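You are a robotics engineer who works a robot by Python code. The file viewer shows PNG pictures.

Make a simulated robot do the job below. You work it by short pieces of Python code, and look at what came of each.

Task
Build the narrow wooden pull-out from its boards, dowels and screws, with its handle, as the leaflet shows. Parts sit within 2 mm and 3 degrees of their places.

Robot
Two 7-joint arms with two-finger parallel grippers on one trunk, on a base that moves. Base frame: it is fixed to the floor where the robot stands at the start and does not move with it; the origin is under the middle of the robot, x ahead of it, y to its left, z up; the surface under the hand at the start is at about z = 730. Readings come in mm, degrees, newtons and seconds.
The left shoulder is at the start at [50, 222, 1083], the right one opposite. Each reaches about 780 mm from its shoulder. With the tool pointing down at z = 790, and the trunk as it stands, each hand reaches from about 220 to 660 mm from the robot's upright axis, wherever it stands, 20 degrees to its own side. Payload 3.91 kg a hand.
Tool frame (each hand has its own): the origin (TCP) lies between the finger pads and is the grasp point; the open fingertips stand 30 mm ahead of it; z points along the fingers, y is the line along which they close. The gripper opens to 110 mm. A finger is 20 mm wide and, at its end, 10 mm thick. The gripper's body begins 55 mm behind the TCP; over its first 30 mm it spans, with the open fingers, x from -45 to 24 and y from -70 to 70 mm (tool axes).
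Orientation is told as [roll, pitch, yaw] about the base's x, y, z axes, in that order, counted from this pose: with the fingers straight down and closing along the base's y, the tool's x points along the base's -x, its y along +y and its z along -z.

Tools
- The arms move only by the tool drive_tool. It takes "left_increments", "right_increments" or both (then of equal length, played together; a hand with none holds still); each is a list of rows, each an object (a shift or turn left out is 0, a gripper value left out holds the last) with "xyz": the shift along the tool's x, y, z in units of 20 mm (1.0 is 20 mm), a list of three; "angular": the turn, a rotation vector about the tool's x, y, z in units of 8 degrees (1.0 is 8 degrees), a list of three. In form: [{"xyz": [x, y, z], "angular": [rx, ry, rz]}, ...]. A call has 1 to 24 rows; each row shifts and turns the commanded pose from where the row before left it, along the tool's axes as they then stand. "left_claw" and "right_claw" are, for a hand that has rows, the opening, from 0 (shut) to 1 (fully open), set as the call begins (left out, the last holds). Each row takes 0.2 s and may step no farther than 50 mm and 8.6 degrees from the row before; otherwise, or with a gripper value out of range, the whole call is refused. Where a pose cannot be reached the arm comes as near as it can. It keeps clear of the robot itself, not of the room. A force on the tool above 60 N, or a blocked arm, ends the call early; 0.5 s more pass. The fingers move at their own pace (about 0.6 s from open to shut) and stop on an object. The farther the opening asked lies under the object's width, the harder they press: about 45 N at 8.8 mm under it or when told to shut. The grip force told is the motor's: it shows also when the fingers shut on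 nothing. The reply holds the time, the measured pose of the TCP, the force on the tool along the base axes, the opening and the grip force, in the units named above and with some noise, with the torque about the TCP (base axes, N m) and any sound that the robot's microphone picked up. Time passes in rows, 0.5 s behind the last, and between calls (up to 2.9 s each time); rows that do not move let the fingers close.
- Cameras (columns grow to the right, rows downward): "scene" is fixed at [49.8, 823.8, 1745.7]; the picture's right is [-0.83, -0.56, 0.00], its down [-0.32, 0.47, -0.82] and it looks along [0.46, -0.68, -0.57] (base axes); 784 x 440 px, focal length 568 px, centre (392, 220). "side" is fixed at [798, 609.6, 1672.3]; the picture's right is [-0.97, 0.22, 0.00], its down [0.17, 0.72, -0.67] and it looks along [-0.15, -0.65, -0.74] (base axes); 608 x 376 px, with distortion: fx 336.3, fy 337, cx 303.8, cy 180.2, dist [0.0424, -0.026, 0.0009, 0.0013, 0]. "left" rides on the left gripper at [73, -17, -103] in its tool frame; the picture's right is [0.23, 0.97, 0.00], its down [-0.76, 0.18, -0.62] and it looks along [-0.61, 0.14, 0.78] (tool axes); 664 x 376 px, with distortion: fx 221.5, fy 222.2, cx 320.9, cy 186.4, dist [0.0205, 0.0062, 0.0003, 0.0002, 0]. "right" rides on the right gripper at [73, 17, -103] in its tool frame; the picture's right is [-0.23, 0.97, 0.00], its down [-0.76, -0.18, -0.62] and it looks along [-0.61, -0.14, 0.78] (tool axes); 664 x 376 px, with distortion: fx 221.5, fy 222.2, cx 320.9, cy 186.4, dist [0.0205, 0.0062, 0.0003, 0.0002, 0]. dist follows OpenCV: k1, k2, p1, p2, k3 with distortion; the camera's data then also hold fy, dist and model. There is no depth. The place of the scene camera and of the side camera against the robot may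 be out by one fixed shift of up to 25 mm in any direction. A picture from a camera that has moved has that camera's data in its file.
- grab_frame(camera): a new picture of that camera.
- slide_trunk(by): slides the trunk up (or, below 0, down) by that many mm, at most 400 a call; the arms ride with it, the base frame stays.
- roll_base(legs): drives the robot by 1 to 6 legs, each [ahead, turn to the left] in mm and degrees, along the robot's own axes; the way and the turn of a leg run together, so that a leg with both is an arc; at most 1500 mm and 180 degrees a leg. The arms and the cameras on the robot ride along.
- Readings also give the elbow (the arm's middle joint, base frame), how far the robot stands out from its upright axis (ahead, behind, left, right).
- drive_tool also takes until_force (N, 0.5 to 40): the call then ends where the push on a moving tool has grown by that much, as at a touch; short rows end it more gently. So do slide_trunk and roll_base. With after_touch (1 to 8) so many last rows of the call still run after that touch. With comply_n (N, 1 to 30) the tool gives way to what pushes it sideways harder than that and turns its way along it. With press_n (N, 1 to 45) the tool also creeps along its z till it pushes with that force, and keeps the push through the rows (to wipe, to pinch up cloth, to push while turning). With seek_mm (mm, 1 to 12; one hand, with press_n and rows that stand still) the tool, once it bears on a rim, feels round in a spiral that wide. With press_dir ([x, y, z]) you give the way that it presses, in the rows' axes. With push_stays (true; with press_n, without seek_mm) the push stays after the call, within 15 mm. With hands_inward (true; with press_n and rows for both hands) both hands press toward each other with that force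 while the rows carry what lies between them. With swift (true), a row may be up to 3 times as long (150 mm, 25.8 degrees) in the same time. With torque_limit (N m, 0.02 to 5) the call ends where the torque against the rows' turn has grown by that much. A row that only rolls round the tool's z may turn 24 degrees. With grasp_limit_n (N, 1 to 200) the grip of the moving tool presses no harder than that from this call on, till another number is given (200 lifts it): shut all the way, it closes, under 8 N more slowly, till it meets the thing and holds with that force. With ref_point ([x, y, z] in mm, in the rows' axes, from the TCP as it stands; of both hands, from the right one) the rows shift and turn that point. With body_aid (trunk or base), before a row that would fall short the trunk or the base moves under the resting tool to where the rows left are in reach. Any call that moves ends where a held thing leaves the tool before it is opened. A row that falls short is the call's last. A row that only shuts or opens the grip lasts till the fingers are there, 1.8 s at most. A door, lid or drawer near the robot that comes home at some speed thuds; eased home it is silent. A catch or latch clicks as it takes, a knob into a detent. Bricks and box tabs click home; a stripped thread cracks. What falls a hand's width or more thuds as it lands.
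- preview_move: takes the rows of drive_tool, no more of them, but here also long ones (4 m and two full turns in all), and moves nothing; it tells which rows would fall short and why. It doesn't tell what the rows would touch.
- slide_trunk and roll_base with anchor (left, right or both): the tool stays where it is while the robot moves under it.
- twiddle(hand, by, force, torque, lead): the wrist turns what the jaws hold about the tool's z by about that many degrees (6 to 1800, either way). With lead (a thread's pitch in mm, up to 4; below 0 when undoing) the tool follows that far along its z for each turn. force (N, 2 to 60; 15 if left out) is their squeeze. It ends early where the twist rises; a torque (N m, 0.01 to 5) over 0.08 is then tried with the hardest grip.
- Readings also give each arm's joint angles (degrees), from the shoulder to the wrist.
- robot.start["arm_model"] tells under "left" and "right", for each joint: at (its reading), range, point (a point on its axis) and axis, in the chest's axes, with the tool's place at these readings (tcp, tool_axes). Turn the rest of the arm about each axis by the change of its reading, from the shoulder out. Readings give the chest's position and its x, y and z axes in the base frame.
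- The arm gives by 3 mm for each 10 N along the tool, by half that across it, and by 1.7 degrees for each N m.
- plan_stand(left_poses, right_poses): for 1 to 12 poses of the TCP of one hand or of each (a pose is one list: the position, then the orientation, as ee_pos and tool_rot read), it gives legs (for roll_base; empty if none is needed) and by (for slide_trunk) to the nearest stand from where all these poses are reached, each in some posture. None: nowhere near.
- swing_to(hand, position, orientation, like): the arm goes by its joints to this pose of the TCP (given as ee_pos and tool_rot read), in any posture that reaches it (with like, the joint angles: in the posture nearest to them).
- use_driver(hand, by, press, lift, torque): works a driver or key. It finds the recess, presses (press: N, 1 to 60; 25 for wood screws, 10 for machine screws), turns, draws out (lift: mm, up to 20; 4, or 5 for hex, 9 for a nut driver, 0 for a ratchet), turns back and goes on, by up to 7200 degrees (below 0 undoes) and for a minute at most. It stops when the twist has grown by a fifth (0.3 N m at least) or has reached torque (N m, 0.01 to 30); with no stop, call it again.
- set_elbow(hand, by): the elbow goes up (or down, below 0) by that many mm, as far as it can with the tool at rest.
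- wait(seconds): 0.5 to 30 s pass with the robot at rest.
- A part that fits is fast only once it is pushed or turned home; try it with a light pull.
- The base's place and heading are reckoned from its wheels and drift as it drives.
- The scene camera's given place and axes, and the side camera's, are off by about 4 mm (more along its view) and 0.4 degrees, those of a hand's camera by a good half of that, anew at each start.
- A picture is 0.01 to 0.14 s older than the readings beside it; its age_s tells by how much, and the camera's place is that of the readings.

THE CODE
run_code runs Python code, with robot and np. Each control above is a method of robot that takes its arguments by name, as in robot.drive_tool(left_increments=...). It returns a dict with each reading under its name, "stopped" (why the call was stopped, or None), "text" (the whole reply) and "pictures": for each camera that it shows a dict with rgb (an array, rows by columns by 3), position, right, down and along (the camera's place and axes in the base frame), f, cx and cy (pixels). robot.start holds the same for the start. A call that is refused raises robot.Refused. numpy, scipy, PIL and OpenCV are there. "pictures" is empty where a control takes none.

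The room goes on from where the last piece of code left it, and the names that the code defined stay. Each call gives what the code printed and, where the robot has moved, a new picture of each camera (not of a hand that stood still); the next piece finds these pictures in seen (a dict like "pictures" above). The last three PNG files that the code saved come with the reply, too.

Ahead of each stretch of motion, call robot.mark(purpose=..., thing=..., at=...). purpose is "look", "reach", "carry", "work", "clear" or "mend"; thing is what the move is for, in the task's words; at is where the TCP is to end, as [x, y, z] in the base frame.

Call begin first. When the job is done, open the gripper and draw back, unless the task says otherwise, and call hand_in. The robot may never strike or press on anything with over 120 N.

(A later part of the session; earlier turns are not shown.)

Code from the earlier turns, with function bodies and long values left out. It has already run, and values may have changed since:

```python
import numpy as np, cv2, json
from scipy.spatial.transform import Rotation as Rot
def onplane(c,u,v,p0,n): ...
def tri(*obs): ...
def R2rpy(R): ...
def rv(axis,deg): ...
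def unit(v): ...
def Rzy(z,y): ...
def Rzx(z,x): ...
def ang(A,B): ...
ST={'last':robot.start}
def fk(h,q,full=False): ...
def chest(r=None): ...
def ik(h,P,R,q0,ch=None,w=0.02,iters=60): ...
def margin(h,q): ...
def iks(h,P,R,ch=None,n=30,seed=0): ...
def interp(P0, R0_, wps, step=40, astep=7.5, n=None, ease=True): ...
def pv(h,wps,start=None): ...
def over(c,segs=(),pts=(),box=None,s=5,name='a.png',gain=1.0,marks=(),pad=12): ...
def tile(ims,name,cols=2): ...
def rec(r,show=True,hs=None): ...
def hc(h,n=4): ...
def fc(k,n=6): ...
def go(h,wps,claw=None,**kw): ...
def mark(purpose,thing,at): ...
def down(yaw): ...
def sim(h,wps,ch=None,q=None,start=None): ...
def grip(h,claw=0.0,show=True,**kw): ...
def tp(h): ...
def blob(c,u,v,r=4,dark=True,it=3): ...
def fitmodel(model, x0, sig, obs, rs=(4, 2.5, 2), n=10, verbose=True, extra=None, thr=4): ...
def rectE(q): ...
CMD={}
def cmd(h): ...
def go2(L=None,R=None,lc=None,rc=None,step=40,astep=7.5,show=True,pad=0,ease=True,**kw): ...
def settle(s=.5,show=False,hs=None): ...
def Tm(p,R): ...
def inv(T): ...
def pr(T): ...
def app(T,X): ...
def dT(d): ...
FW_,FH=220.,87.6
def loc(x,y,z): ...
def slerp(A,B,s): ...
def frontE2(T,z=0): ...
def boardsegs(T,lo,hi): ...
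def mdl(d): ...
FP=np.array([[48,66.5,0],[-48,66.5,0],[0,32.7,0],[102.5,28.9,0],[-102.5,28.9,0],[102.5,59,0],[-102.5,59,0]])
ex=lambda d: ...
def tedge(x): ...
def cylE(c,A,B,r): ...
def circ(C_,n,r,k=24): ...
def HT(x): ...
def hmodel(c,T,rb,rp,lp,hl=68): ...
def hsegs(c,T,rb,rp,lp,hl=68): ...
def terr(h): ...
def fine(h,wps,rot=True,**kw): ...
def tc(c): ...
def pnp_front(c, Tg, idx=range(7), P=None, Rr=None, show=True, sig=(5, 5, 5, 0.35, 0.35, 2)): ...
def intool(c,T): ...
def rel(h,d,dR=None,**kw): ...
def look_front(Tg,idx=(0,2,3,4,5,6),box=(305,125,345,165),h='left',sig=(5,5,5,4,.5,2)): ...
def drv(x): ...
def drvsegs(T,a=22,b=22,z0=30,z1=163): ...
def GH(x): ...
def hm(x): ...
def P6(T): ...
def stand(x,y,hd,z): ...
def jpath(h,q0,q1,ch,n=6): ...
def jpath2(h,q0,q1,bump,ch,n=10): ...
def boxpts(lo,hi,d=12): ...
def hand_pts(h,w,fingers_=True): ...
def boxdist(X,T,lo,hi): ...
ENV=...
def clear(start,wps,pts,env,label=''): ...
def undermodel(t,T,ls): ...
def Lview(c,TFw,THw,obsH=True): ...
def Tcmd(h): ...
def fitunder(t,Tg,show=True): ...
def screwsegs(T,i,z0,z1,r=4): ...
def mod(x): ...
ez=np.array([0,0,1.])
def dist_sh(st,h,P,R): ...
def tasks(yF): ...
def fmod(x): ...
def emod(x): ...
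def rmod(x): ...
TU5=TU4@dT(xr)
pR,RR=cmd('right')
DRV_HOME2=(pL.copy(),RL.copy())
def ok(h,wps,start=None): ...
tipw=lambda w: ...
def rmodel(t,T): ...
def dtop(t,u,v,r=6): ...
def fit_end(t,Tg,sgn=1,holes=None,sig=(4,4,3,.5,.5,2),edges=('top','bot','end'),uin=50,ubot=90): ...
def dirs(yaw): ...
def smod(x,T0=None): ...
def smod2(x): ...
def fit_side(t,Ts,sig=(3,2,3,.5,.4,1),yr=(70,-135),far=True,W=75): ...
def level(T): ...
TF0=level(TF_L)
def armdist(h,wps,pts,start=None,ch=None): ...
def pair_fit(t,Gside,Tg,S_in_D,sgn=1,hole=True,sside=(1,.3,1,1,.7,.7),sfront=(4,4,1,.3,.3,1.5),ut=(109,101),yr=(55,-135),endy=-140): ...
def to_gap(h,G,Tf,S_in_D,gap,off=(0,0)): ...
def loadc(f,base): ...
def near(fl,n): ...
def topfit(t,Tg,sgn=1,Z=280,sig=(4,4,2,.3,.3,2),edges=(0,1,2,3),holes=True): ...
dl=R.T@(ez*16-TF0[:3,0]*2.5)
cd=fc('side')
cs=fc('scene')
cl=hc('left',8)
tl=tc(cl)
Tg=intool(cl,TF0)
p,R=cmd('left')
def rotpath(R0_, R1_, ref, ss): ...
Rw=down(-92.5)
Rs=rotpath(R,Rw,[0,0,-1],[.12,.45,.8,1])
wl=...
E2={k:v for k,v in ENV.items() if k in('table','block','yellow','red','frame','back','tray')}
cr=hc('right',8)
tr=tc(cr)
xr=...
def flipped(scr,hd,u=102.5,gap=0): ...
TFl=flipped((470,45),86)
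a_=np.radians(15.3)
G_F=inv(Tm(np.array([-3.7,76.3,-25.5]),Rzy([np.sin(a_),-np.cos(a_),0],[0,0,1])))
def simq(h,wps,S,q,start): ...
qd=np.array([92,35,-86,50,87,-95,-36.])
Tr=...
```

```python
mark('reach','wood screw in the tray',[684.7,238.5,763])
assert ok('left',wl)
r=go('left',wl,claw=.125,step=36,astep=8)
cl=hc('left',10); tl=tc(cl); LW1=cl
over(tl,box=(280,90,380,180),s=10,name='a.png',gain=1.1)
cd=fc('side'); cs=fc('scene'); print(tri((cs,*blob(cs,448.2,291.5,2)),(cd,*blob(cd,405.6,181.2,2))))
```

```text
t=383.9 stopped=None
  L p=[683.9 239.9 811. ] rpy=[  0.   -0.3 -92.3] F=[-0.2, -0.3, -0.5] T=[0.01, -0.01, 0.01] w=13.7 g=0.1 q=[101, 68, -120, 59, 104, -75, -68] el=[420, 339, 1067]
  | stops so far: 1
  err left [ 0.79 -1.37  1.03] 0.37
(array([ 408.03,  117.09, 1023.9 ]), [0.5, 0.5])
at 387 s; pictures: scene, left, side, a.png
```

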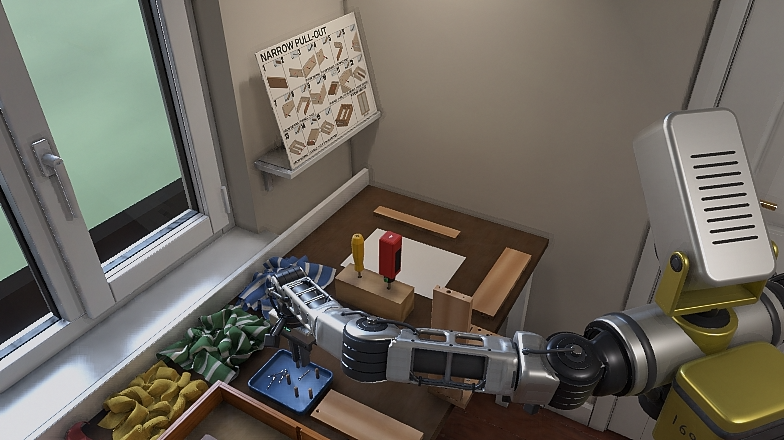

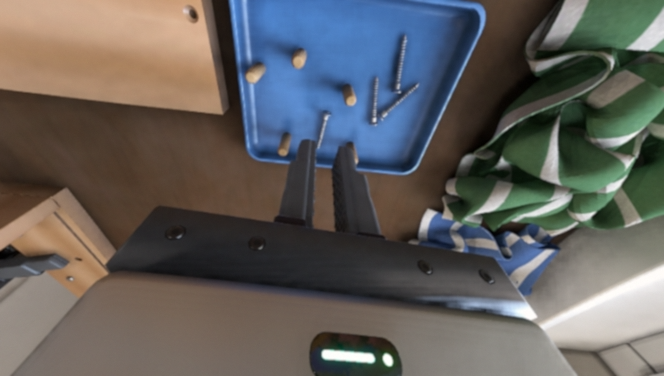

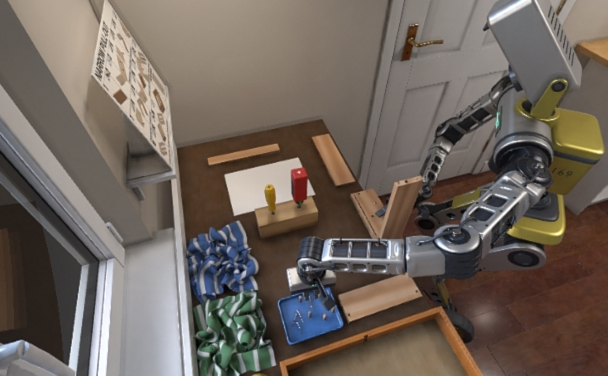

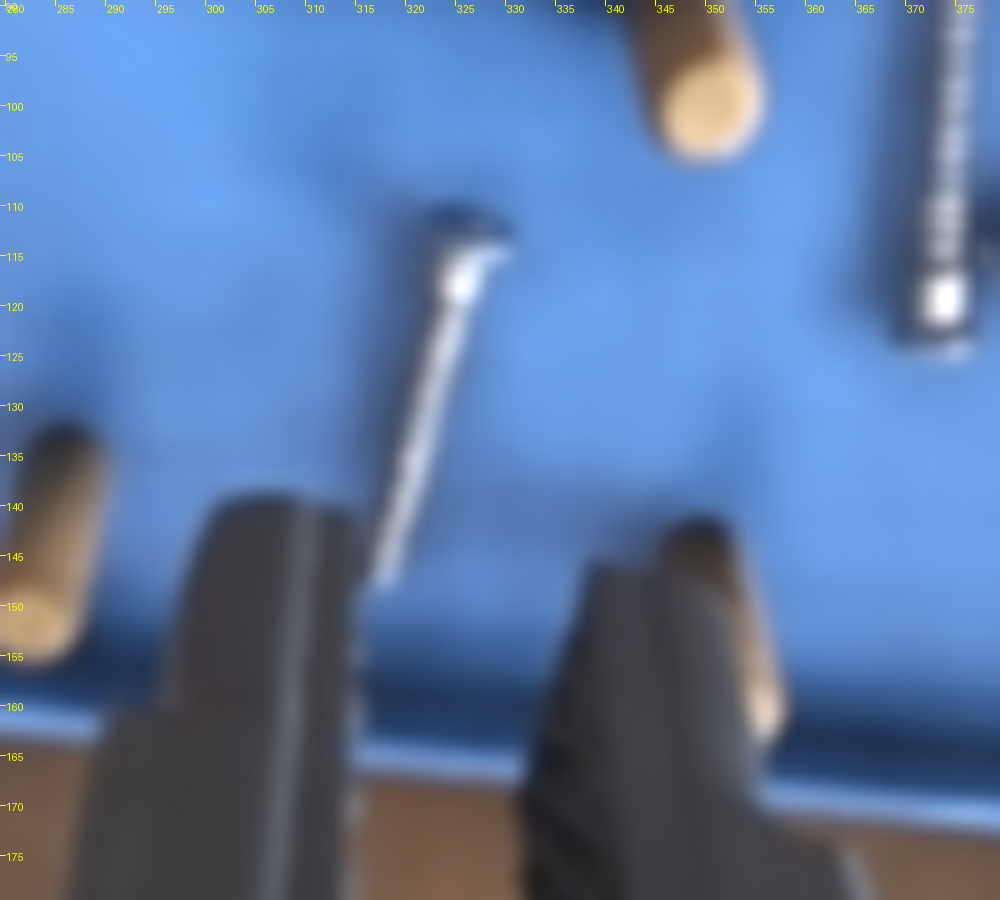

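```python
def screw_px(t,zf,hpx,tpx):
    Hh=onplane(t,*hpx,[0,0,zf-3.8],ez); Tt_=onplane(t,*tpx,[0,0,zf-1.2],ez); return Hh,Tt_
def screw_segs(t,Hh,Tt_):
    a=unit(Tt_-Hh); return [circ(Hh,a,4),circ(Hh+a*2.3,a,2)]+[list(e) for e in cylE(t,Hh+a*2.3,Tt_-a*4,2)]+[[Tt_-a*4,Tt_]]
zf=cl['tcp'][0][2]-732.8
Hh,Tp=screw_px(tl,zf,(326.3,112.2),(317.4,149.3)); print(Hh,Tp,np.linalg.norm(Hh-Tp))
over(tl,segs=screw_segs(tl,Hh,Tp),box=(305,100,345,155),s=16,name='a.png',gain=1.1)
for k,a in {'dw6':(355,160),'dw1':(283,152),'dw5':(350.5,100.5)}.items(): print(k,onplane(tl,*a,[0,0,zf-30],ez).round(1))
```

```text
[12.89 -0.72 74.52] [-22.69  -0.27  77.12] 35.67633663909606
dw6 [-9.5 27.6 48.3]
dw1 [-15.1 -28.5  48.3]
dw5 [33.2 10.2 48.3]
at 387 s; pictures: a.png
```

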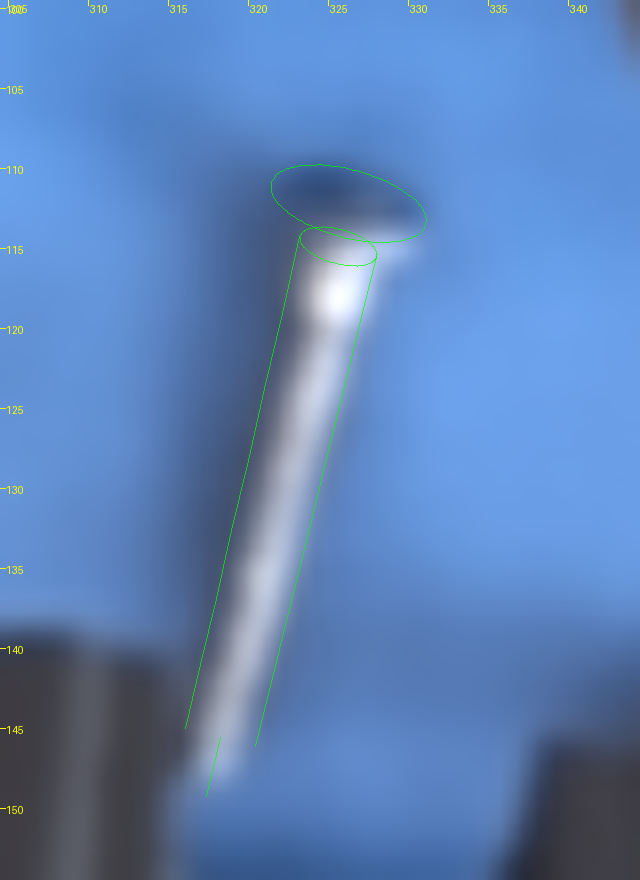

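```python
p,R=cmd('left'); d=np.array([Hh[0]-13.8,-.55,0])
w=[(p+R@(d+[0,0,12]),R),(p+R@(d+[0,0,zf-30-5]),R)]
r=go('left',w,claw=.093,step=14)
cl=hc('left',8); tl=tc(cl); over(tl,box=(285,110,375,200),s=10,name='a.png',gain=1.2,segs=screw_segs(tl,np.array([13.8,0,31.2]),np.array([-21.5,0,33.8])))
```

```text
t=390.0 stopped=None
  L p=[683.5 236.5 767.8] rpy=[ -0.   -0.2 -92.3] F=[0.3, 0.9, -0.6] T=[0.0, 0.02, -0.02] w=11.1 g=0.0 q=[94, 66, -119, 56, 107, -70, -69] el=[428, 329, 1054]
  | stops so far: 1
  err left [0.58 1.08 0.85] 0.24
at 391 s; pictures: scene, left, side, a.png
```

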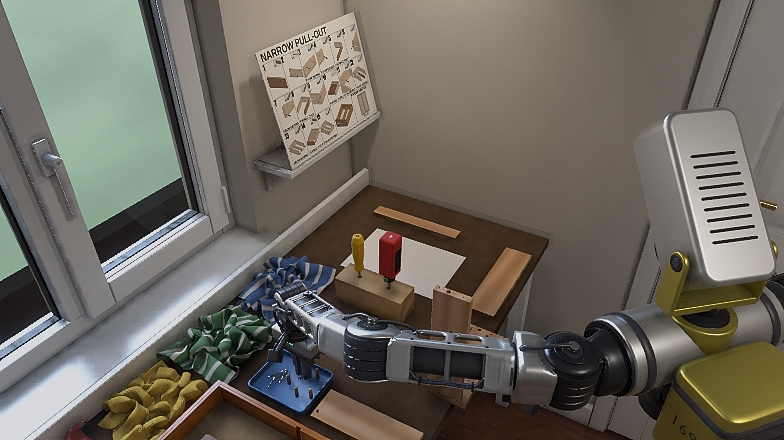

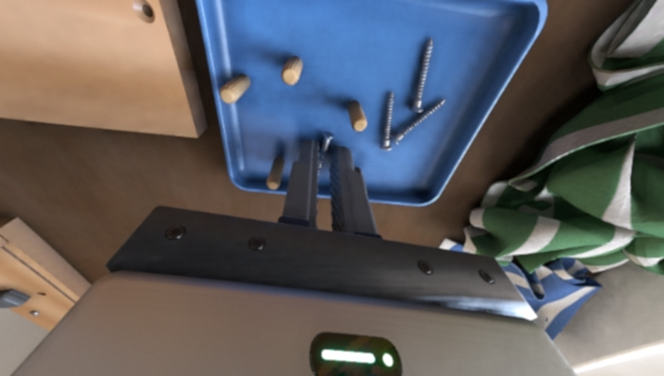

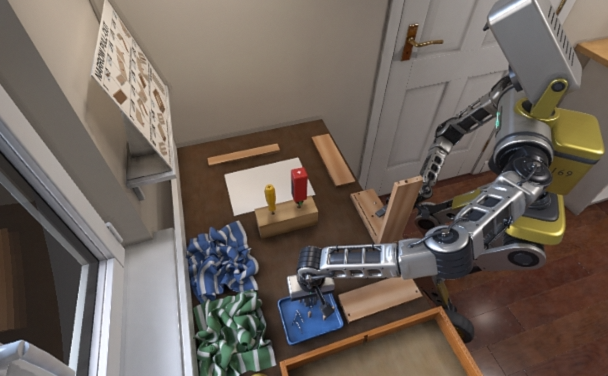

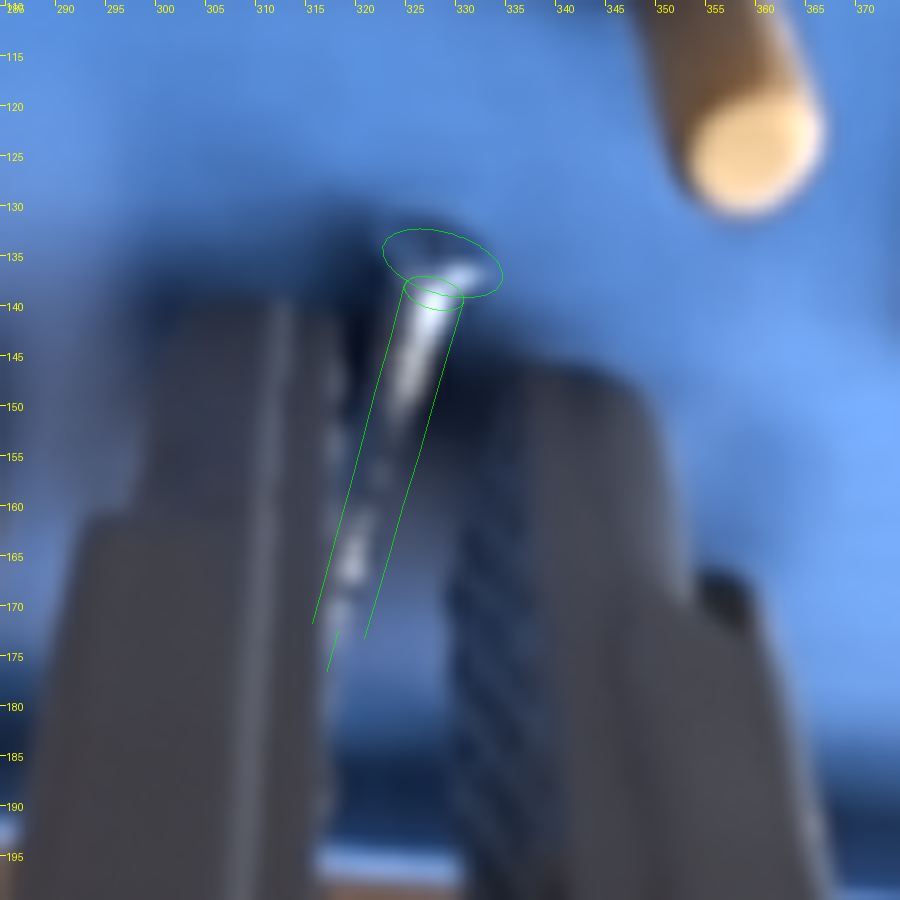

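```python
r=rel('left',[.4,-.2,7.5],step=1.1,ease=False,until_force=2.2)
settle(.5,False); print(ST['last']['left_mean force'])
```

```text
t=394.5 stopped=stopped in row 6 (left hand): the force on the tool changed by as much as was asked; the commanded pose now lies on the row's line, as far along as the tool got
  L p=[683.  237.8 764.9] rpy=[ -0.1  -0.2 -92.3] F=[0.4, -0.7, 0.6] T=[0.03, 0.0, -0.01] w=11.0 g=0.1 q=[93, 66, -119, 56, 107, -69, -69] el=[428, 327, 1052]
  | stops so far: 1 | stopped in row 6 (left hand): the force on the tool changed by as much as was asked; the commanded pose now lies on the row's line, as far along as the tool got
  err left [ 0.88  0.2  -3.76] 0.33
[0.38, -0.03, 0.11]
at 395 s; pictures: scene, left, side
```

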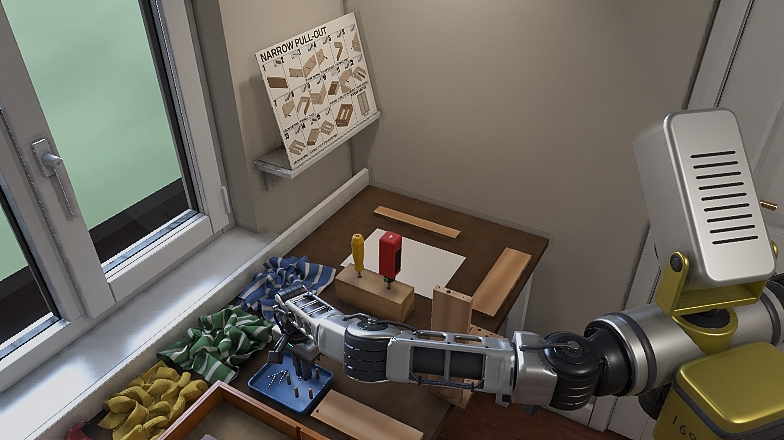

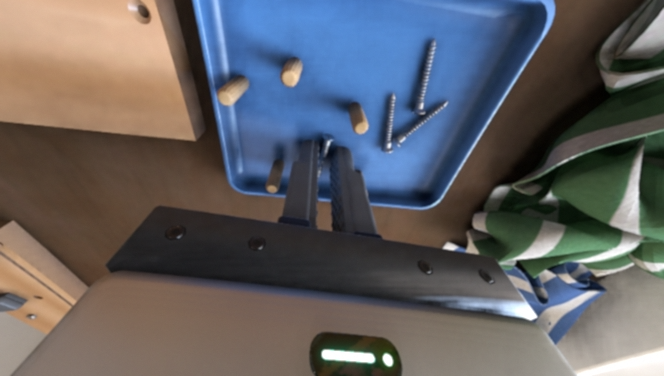

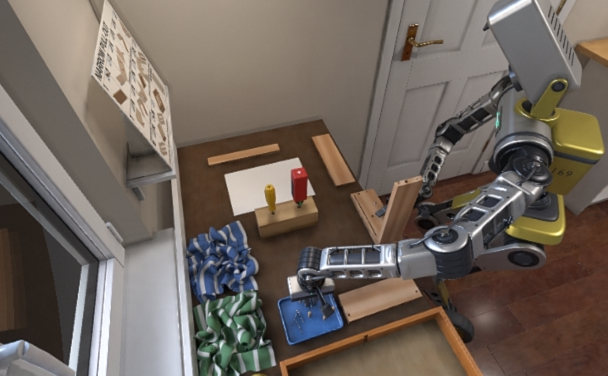

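```python
cl=hc('left',8); tl=tc(cl); im1=over(tl,box=(305,120,350,190),s=12,name=None,gain=1.3)
r=grip('left',0,grasp_limit_n=20)
CMD.pop('left',None); p,R=cmd('left')
mark('carry','wood screw to the front',[505,-5,1045])
r=go('left',[(p+[0,0,48],R)],step=16)
cl=hc('left',10); tl=tc(cl); im2=over(tl,box=(305,120,350,190),s=12,name=None,gain=1.3); im3=over(tl,box=(305,120,350,190),s=12,name=None,gain=1.3,segs=screw_segs(tl,np.array([13.8,0,26.2]),np.array([-21.5,0,28.8])))
tile([im1,im2,im3],'a.png',3)
```

```text
t=398.6 stopped=None
  L p=[683.2 237.6 765.1] rpy=[ -0.1  -0.2 -92.3] F=[0.5, 0.4, -0.2] T=[-0.02, 0.02, -0.02] w=2.7 g=37.9 q=[93, 66, -119, 56, 107, -69, -69] el=[427, 326, 1049]
  | stops so far: 1
t=400.0 stopped=None
  L p=[683.4 238.1 812.6] rpy=[ -0.1  -0.2 -92.3] F=[0.6, 0.1, 0.3] T=[0.03, 0.01, 0.0] w=2.8 g=18.7 q=[100, 69, -117, 59, 103, -76, -68] el=[420, 338, 1065]
  | stops so far: 1
  err left [-0.22 -0.51  0.5 ] 0.02
at 401 s; pictures: scene, left, side, a.png
```

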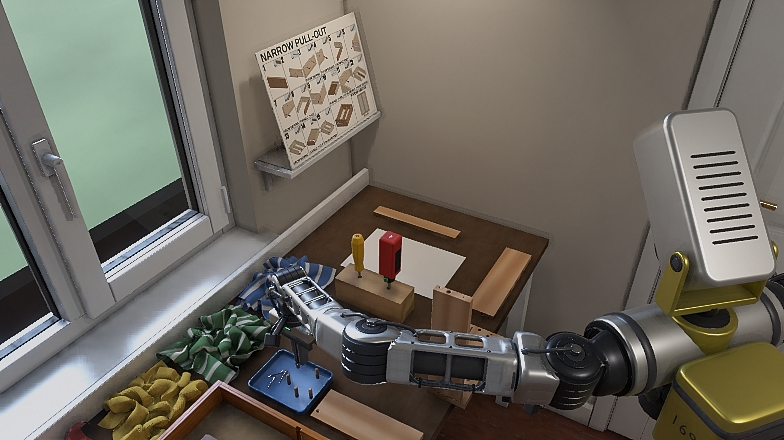

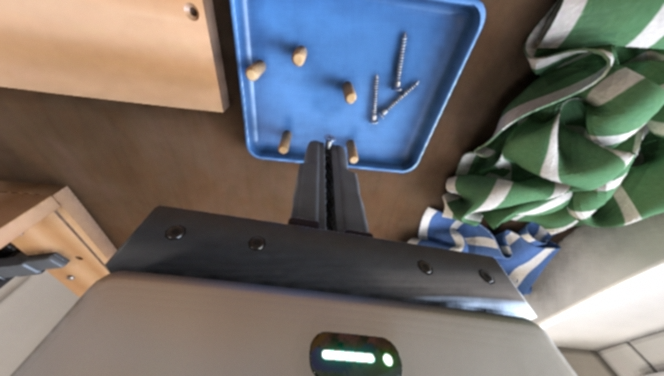

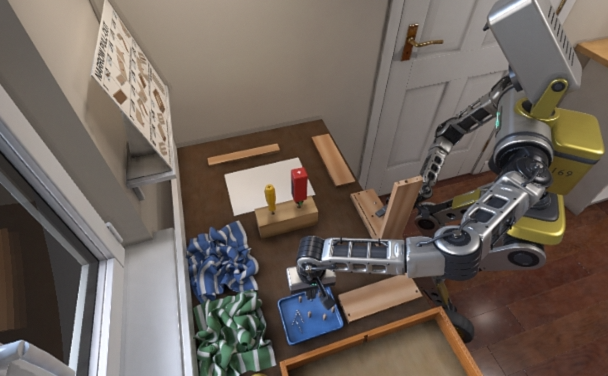

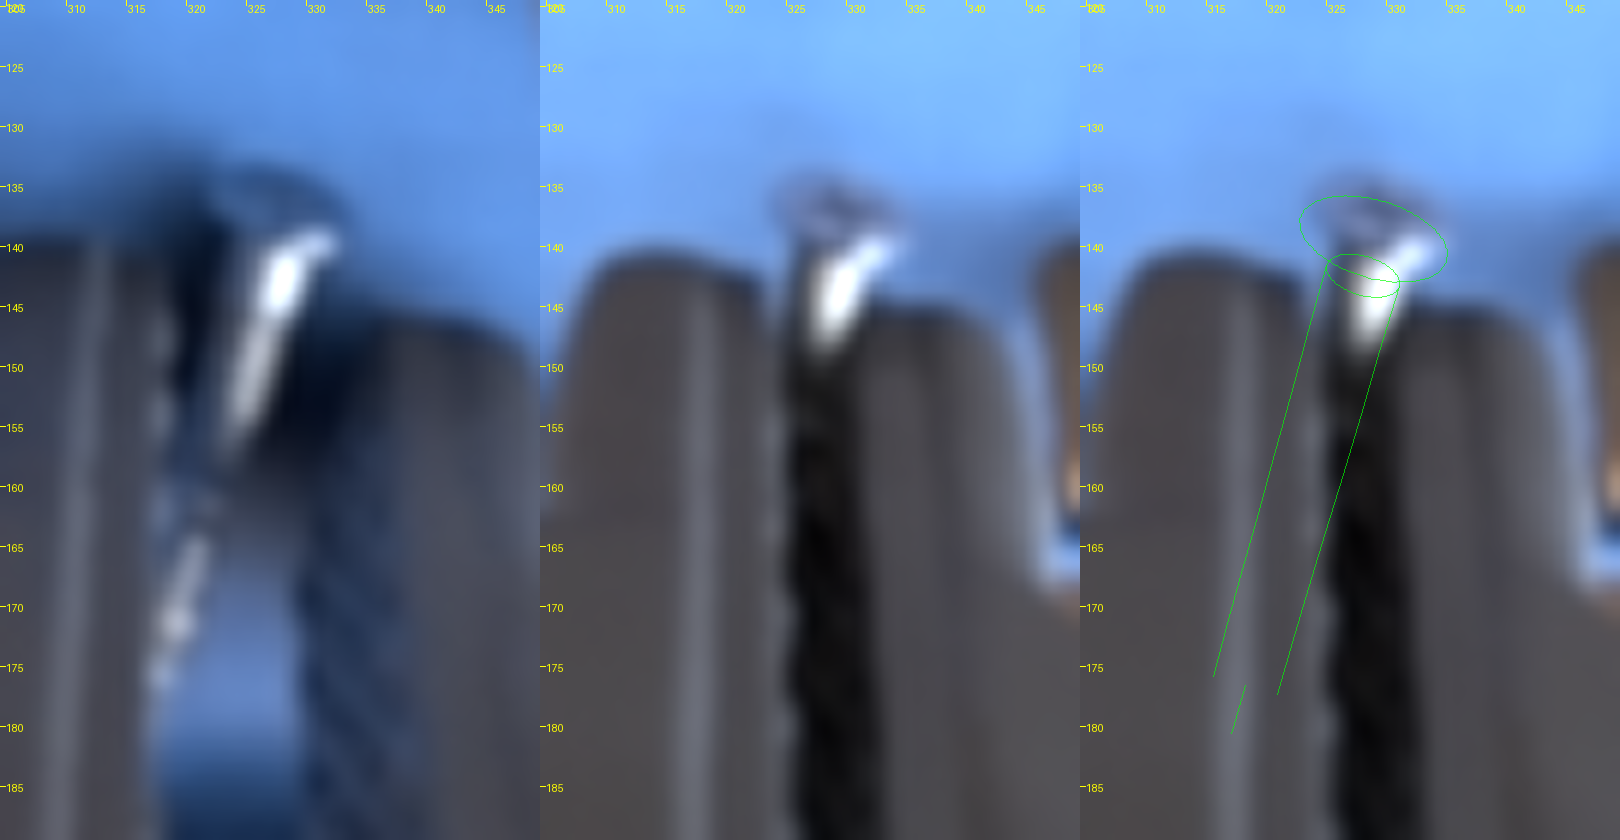

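```python
SCR_H=np.array([14.6,0,26.5]); SCR_T=np.array([-20.4,0,28.9])
CMD.pop('right',None); pR0,RR0=cmd('right'); R_SET=(pR0.copy(),RR0.copy()); print(pR0,R2rpy(RR0))
fw=-(Tm(pR0,RR0)@G_F)[:3,1]
w1=[(pR0+[0,0,4.5]-fw*1.5,RR0),(pR0+[0,0,5.5]-fw*24,RR0),(pR0+[0,0,50]-fw*24,RR0)]
print(ok('right',w1))
DZ=178; S=(chest()[0]+[0,0,DZ],chest()[1])
SCR=(505,-30); TFl=flipped(SCR,86); Tr=TFl@inv(G_F); Pe,Re=pr(Tr); print(P6(Tr))
p1=w1[-1][0]+[0,0,DZ]
da=np.degrees(np.arctan2(Re[1,2],Re[0,2])-np.arctan2(RR0[1,2],RR0[0,2])); print(da)
def flipw(p1,R0_,Pe,Re,da,sgn=1,lift=22):
    w=[]
    for s,f,g,pit in((.25,.05,.3,7),(.5,.2,.6,11),(.75,.55,.9,7)):
        R_=rv(ez,da*f)@R0_; R_=rv(np.cross(R_[:,2],ez),pit)@R_@rv([0,0,1],180*s*sgn)
        w.append((p1+(Pe+[0,0,lift]-p1)*np.array([s,s,g]),R_))
    return w+[(Pe+[0,0,lift],Re)]
w2=flipw(p1,RR0,Pe,Re,da)
qR=sim('right',w1); qR2=sim('right',w2,S,qR,(p1,RR0))
Lpts=np.vstack([boxpts((-110,0,-15),(110,FH,0),15),boxpts((95,0,0),(110,75,280),15),boxpts((-67,60,-51),(67,72,-15),12)])
E2={k:v for k,v in ENV.items() if k in('table','wall','block','yellow','red','frame','sides')}
clear((p1,RR0),w2,app(G_F,Lpts),E2,'work')
def bodydist(h,wps,pts,start,S,qo,ho):
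    J=np.array(fk(ho,qo,True)[2])@S[1].T+S[0]; tcp=S[1]@fk(ho,qo)[0]+S[0]; best={}
    segs={'upper':(J[1],J[3]),'fore':(J[3],J[5]),'hand':(J[5],tcp),'trunk':(S[0]+[0,0,-500],S[0]+[0,0,60]),'head':(S[0]+[0,0,270],S[0]+S[1]@np.array([190,0,270.]))}
    for P_,R_ in interp(*start,wps,20,5):
        X=pts@R_.T+P_
        for k,(A,B) in segs.items():
            t=np.clip(((X-A)@(B-A))/((B-A)@(B-A)),0,1); best[k]=min(best.get(k,999),int(np.linalg.norm(X-(A+t[:,None]*(B-A)),axis=1).min()))
    return best
print(bodydist('right',w2,app(G_F,Lpts),(p1,RR0),S,np.array(ST['last']['left_joint angles']),'left'))
```

```text
[370.9    4.85 720.44] [ 90.33   0.04 -69.73]
True
[397.85888651400774, -39.74996415284285, 1034.5, -89.99999999999997, 1.2722218725854067e-14, 160.70000000000002]
50.42989798171141
  sim right q [  36.   12.  -96.  100.  -63.  -37. -170.] err 0.0 minmargin 2 elbow [   1. -294.  814.] y -294.0 -259.0 zmin 791.0
  sim right q [  94.   -0. -133.   77. -123.  -53.  126.] err 0.0 minmargin 8 elbow [ 137. -322. 1240.] y -367.0 -279.0 zmin 974.0
  clear work {'table': (22, [398, -40, 1056]), 'block': (-2, [393, -36, 1052]), 'red': (-1, [390, -33, 1050])}
{'upper': 179, 'fore': 224, 'hand': 269, 'trunk': 312, 'head': 318}
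at 403 s; pictures: scene, side
```

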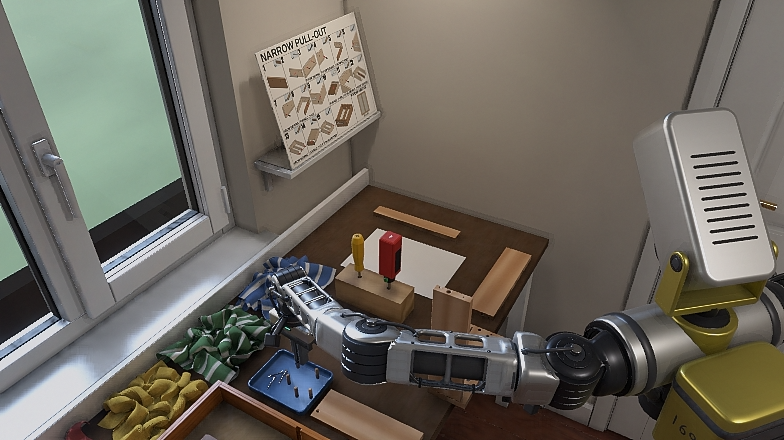

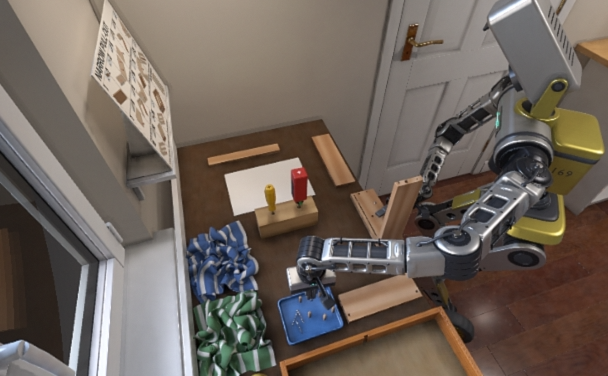

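```python
def flipw(p1,R0_,Pe,Re,da,sgn=1,lift=22):
    w=[]
    for s,f,a,g,pit in((.25,0,.1,.3,7),(.5,0.0,.25,.65,11),(.75,.1,.45,.95,7),(.95,.45,.7,1.05,1)):
        R_=rv(ez,da*f)@R0_; R_=rv(np.cross(R_[:,2],ez),pit)@R_@rv([0,0,1],180*s*sgn)
        w.append((p1+(Pe+[0,0,lift]-p1)*np.array([a,a,g]),R_))
    return w+[(Pe+[0,0,lift],Re)]
w2=flipw(p1,RR0,Pe,Re,da)
qR2=sim('right',w2,S,qR,(p1,RR0)); clear((p1,RR0),w2,app(G_F,Lpts),E2,'work')
print(bodydist('right',w2,app(G_F,Lpts),(p1,RR0),S,np.array(ST['last']['left_joint angles']),'left'))
# the side against the right arm itself
q=qR.copy(); best=999
for P_,R_ in interp(p1,RR0,w2,30,6):
    q,e,a,J=ik('right',P_,R_,q,S); X=app(G_F,Lpts)@R_.T+P_
    for A,B in((J[1],J[3]),(J[3],J[5])):
        t=np.clip(((X-A)@(B-A))/((B-A)@(B-A)),0,1); best=min(best,np.linalg.norm(X-(A+t[:,None]*(B-A)),axis=1).min())
print(best)
```

```text
sim right q [  74.   10. -102.   77.    9.   41.  -27.] err 0.0 minmargin 8 elbow [  96. -354. 1146.] y -367.0 -254.0 zmin 959.0
  clear work {'table': (22, [398, -40, 1056]), 'block': (30, [380, -25, 1060]), 'sides': (35, [382, -26, 1061])}
{'upper': 179, 'fore': 224, 'hand': 269, 'trunk': 305, 'head': 315}
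172.31265925177362
at 403 s; pictures: none, as the robot has not moved
```

```python
mark('carry','front with first side, turned over for the wood screw',Pe)
r=go('right',w1,step=14)
settle(.5,True,['right']); print(ST['last']['right_mean force'])
r=rec(robot.slide_trunk(by=DZ)); CMD.clear(); print(r['chest position'],r['trunk travel left (down, up)'])
cr=hc('right',8)
```

```text
t=405.1 stopped=None
  R p=[346.    2.6 769.2] rpy=[ 90.1  -0.4 -69.7] F=[0.8, 0.8, -5.5] T=[-0.24, 0.09, -0.01] w=50.4 g=45.3 q=[34, 13, -94, 100, -64, -35, -172] el=[-7, -290, 808]
  | stops so far: 1
  err right [1.03 0.2  1.13] 0.48
t=405.8 stopped=None
  R p=[346.2   2.6 769. ] rpy=[ 90.1  -0.4 -69.8] F=[-0.2, -0.6, -5.6] T=[-0.29, 0.18, 0.0] w=50.4 g=45.5 q=[34, 13, -94, 100, -64, -35, -172] el=[-7, -290, 808]
  | stops so far: 1
[0.14, -0.15, -5.2]
t=408.7 stopped=None
  L p=[685.  237.7 990.8] rpy=[ -0.   -0.3 -92.3] F=[0.6, -0.2, 0.1] T=[-0.02, -0.01, -0.02] w=2.8 g=19.2 q=[101, 68, -119, 58, 104, -76, -68] el=[422, 338, 1243]
  R p=[347.3   2.8 946.6] rpy=[ 90.   -0.4 -69.7] F=[0.3, -0.6, -5.0] T=[-0.26, 0.12, -0.02] w=50.4 g=44.7 q=[34, 13, -95, 100, -64, -35, -172] el=[-5, -290, 984]
  | stops so far: 1
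[-15.2, 53.2, 1230.3] [-474.0, 9.0]
at 410 s; pictures: scene, right, left, side
```

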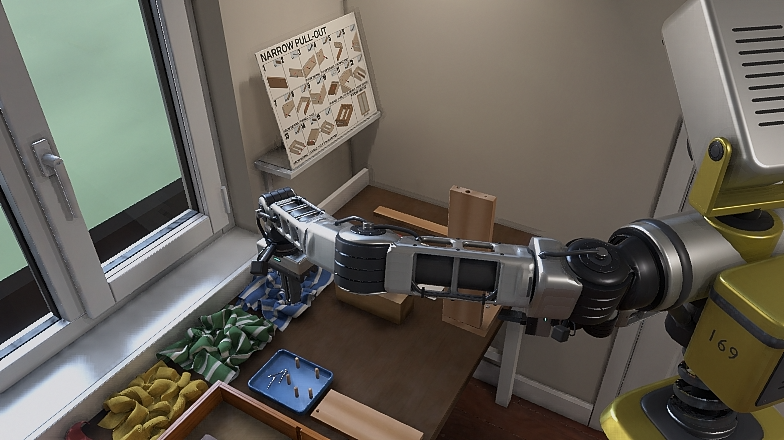

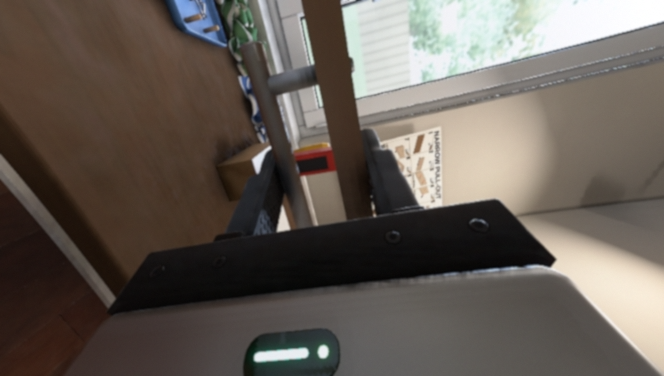

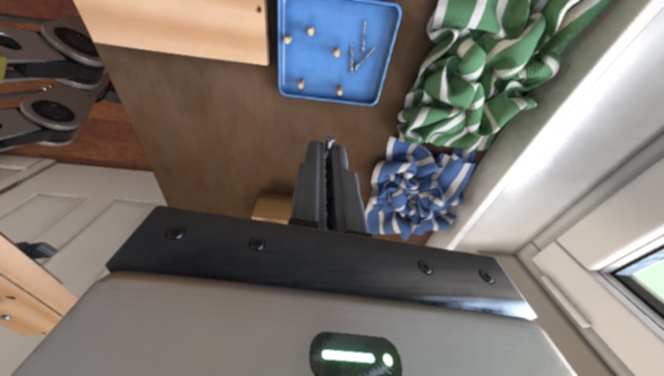

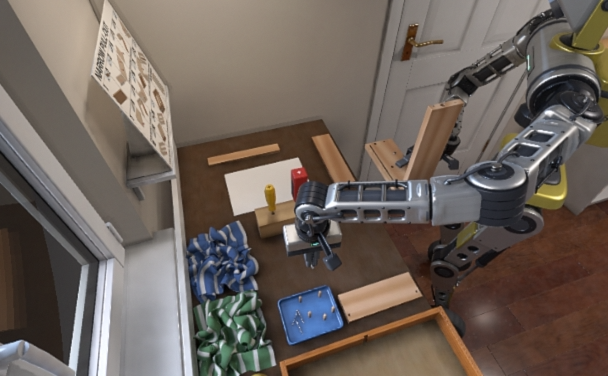

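```python
p1,RR1=cmd('right')
def flipw(p1,R0_,Pe,Re,da,sgn=1,lift=30):
    w=[]
    for s,f,a,g,pit in((.25,0,.1,.3,7),(.5,0.0,.2,.65,11),(.75,.08,.35,.95,7),(.96,.38,.6,1.05,1)):
        R_=rv(ez,da*f)@R0_; R_=rv(np.cross(R_[:,2],ez),pit)@R_@rv([0,0,1],180*s*sgn)
        w.append((p1+(Pe+[0,0,lift]-p1)*np.array([a,a,g]),R_))
    return w+[(Pe+[0,0,lift],Re)]
w2=flipw(p1,RR1,Pe,Re,da); clear((p1,RR1),w2,app(G_F,Lpts),E2,'work'); print(pv('right',w2))
def Rscrew(hd,sd=None):
    sd=unit(SCR_T-SCR_H) if sd is None else sd
    z=np.array([np.cos(np.radians(hd)),np.sin(np.radians(hd)),0]); A=Rzx(z,ez); return A@rv([0,1,0],-np.degrees(np.arctan2(sd[2],-sd[0])))
Ri=Rscrew(-92); print(Ri@unit(SCR_T-SCR_H))
pL,RL=cmd('left'); Rs=rotpath(RL,Ri,[0,0,1],[.3,.65,1])
wl=[(np.array([640,235,1030.]),Rs[0]),(np.array([575,200,1075.]),Rs[1]),(np.array([515,150,1095.]),Rs[2])]
Pi=np.array([*SCR,1024+12])-Ri@SCR_T
sim('left',wl+[(Pi,Ri)]); print(Pi,pv('left',wl+[(Pi+[0,0,25],Ri),(Pi-[0,0,22],Ri)]))
```

```text
clear work {'table': (30, [398, -40, 1064]), 'block': (42, [375, -21, 1068]), 'sides': (35, [377, -22, 1070])}
every row is in reach
[ 0.  0. -1.]
  sim left q [ -3.  69. -11. 105. 159. -36.  83.] err 12.3 minmargin 2 elbow [ 337.  411. 1117.] y 236.0 462.0 zmin 1117.0
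[ 505.96   -2.58 1058.33] left hand would fall short: row 1, 2, 3, 4 (row 1: joint 6 at its end (1 is at the shoulder); short by 6.0 mm and 7.0 degrees; another posture of the arm reaches the last pose; with body_aid the robot looks for a place from which the rows are in reach)
at 413 s; pictures: scene, side
```

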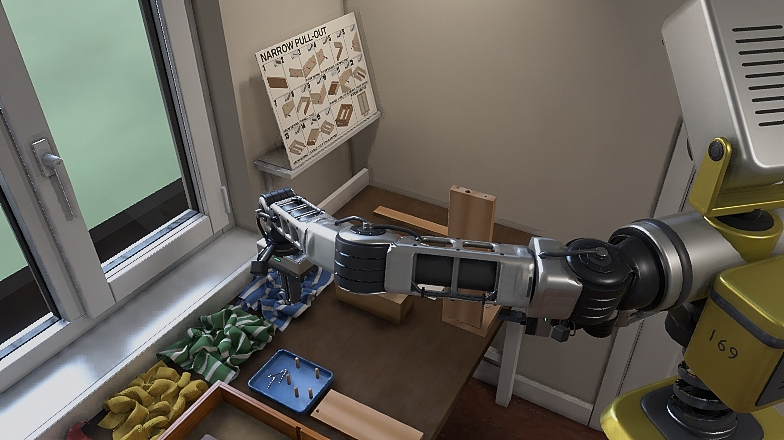

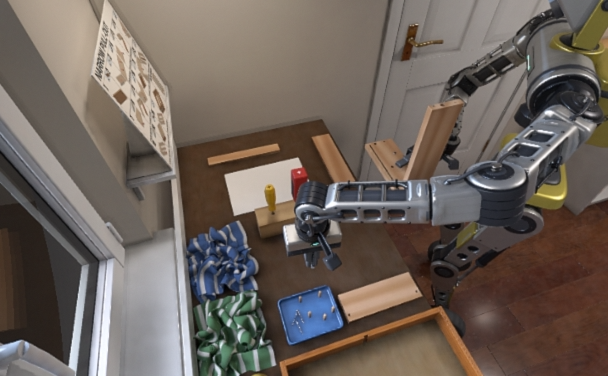

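```python
def lean(hd,pit,yaw):
    d=np.array([np.cos(np.radians(hd)),np.sin(np.radians(hd)),0]); return rv(np.cross(d,ez),pit)@down(yaw)
print(ang(lean(-92,86.1,88),Ri))
wl=[(np.array([640,225,1020.]),lean(-40,18,-40)),(np.array([590,190,1060.]),lean(-60,48,25)),(np.array([525,140,1095.]),lean(-85,80,80))]
sim('left',wl+[(Pi,Ri)]); print(pv('left',wl+[(Pi+[0,0,25],Ri),(Pi-[0,0,22],Ri)]))
for hd in(-80,-70):
    Ri_=Rscrew(hd); Pi_=np.array([*SCR,1024+12])-Ri_@SCR_T; print(hd,pv('left',wl[:2]+[(np.array([500,130,1095.]),Ri_),(Pi_+[0,0,25],Ri_),(Pi_-[0,0,22],Ri_)]))
```

```text
0.02271289051046763
  sim left q [ 127.   95. -145.  117.  162.  -25.   89.] err 35.2 minmargin 2 elbow [ 336.  439. 1208.] y 350.0 473.0 zmin 1165.0
every row is in reach
-80 every row is in reach
-70 every row is in reach
at 415 s; pictures: scene, side
```

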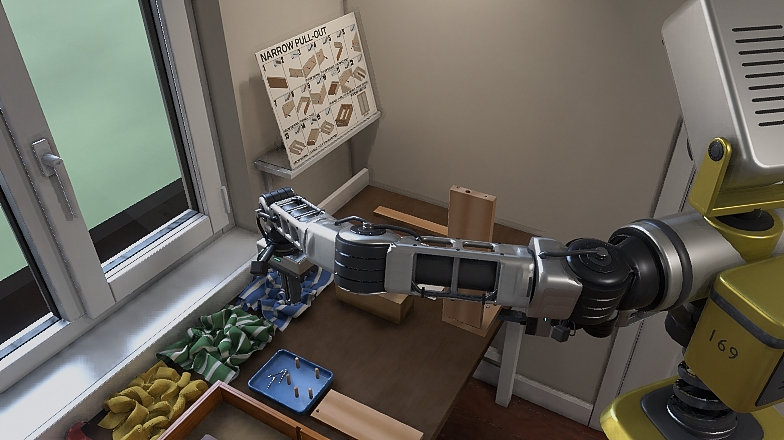

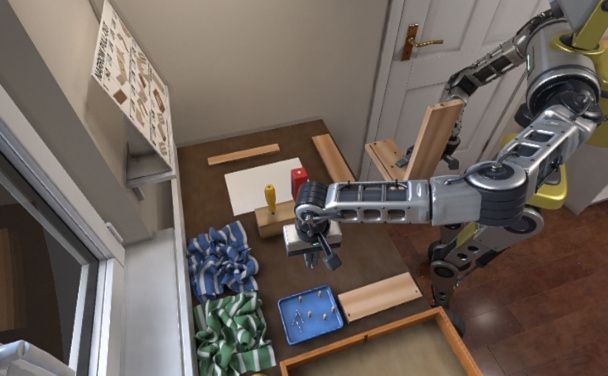

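```python
assert ok('left',wl) and ok('right',w2)
r=go2(L=wl,R=w2,step=30,astep=6.5)
settle(.5,True,['right']); print(ST['last']['right_mean force'])
cl=hc('left',8); cr=hc('right',8)
```

```text
t=425.6 stopped=None
  L p=[ 525.   141.8 1094. ] rpy=[-54.4  72.1  39.1] F=[0.2, 0.3, 0.2] T=[0.01, -0.01, -0.01] w=2.8 g=19.0 q=[117, 112, -127, 105, 161, -50, 73] el=[261, 471, 1174]
  R p=[ 395.5  -40.1 1064.1] rpy=[-90.   -0.7 161.1] F=[0.2, 0.1, -6.2] T=[-0.11, 0.21, -0.01] w=50.4 g=45.4 q=[77, 11, -104, 79, 13, 40, -28] el=[97, -358, 1154]
  | stops so far: 1
  err left [ 0.02 -1.81  1.  ] 0.43
  err right [2.36 0.39 0.44] 0.82
t=426.4 stopped=None
  R p=[ 395.6  -40.1 1064.2] rpy=[-90.   -0.7 161. ] F=[-0.4, 0.0, -5.9] T=[-0.12, 0.22, 0.0] w=50.4 g=45.1 q=[77, 11, -104, 79, 13, 40, -28] el=[97, -358, 1154]
  | stops so far: 1
[-0.07, 0.32, -5.28]
at 428 s; pictures: scene, right, left, side
```

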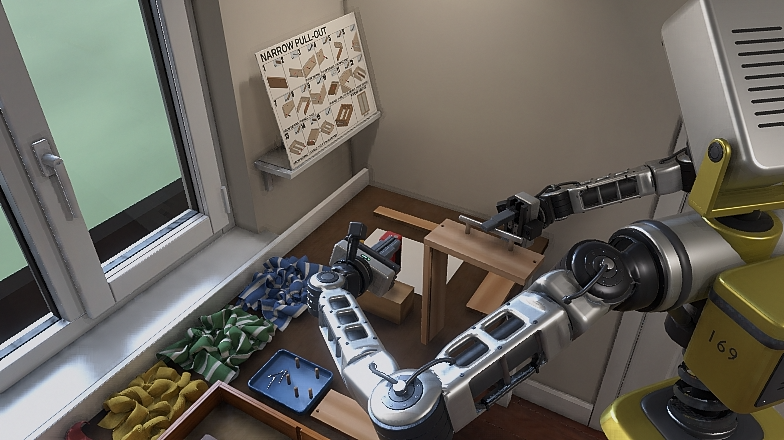

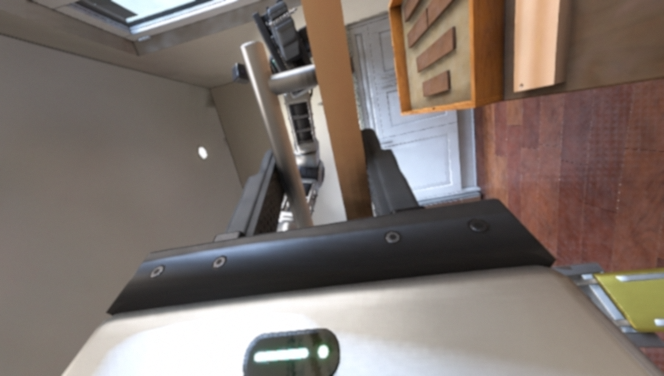

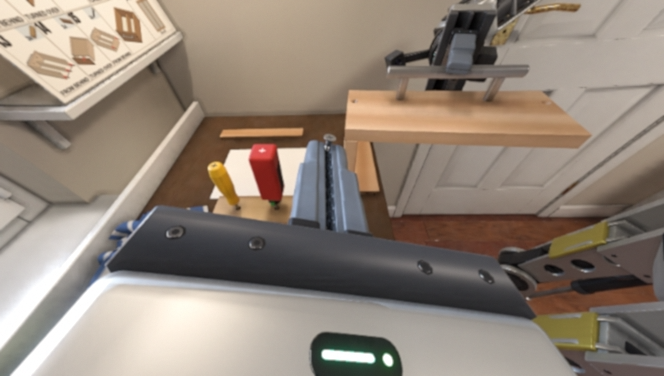

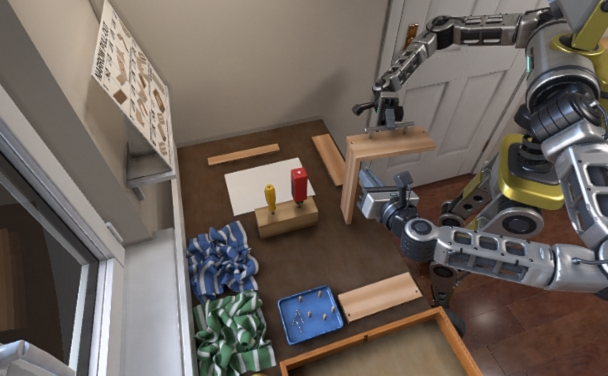

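```python
Tg=Tm(*tp('right'))@G_F
def outer_model(T):
    q=app(T,[[110,0,-15],[-110,0,-15],[-110,FH,-15],[110,FH,-15]]); E=rectE(q); E['low']=tuple(app(T,[[90,0,0],[-110,0,0]])); return E
def fit_outer(c,Tg,obs,holes=(5,6),sig=(5,5,4,1,1,1.5),rs=(6,3,2),hr=4):
    C=Tm(np.array([0,44,-15.]),np.eye(3))
    T=Tg.copy()
    x=fitmodel(lambda x:outer_model(Tg@C@dT(x)@inv(C)),np.zeros(6),sig,[(c,k,t) for k,t in obs],rs=rs,n=14,thr=3); T=Tg@C@dT(x)@inv(C)
    return T
T1=fit_outer(cl,Tg,[(0,(.03,.97)),(1,(.1,.9)),(2,(.03,.97)),(3,(.1,.9)),('low',(.03,.97))]); print(P6(T1),P6(Tg))
over(cl,segs=boardsegs(T1,(-110,0,-15),(110,FH,0))+boardsegs(T1,(95,0,0),(110,75,280)),pts=app(T1,FP[5:]+[0,0,-15]),box=(330,70,600,240),s=5,name='a.png')
print('rear end',app(T1,[[102.5,0,280],[102.5,75,280]]))
```

```text
fit [ 0.18  3.12  1.26  0.38 -0.14 -1.09] [(0, 14, 0.06, 0.11), (1, 14, 0.01, 0.15), (2, 13, -0.02, 0.29), (3, 14, 0.01, 0.08), ('low', 14, -0.07, 0.24)]
[403.0202352213981, 32.8247601400929, 1037.9639854953807, -0.5920939024117903, -0.8374753764126179, 177.36424688112703] [403.92121515705304, 35.803057318691145, 1038.938145356195, -0.19902733505054096, -0.7035636411040629, 176.27514442958136]
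rear end [[501.45  31.19 756.51]
 [497.99 -43.73 755.74]]
at 428 s; pictures: a.png
```

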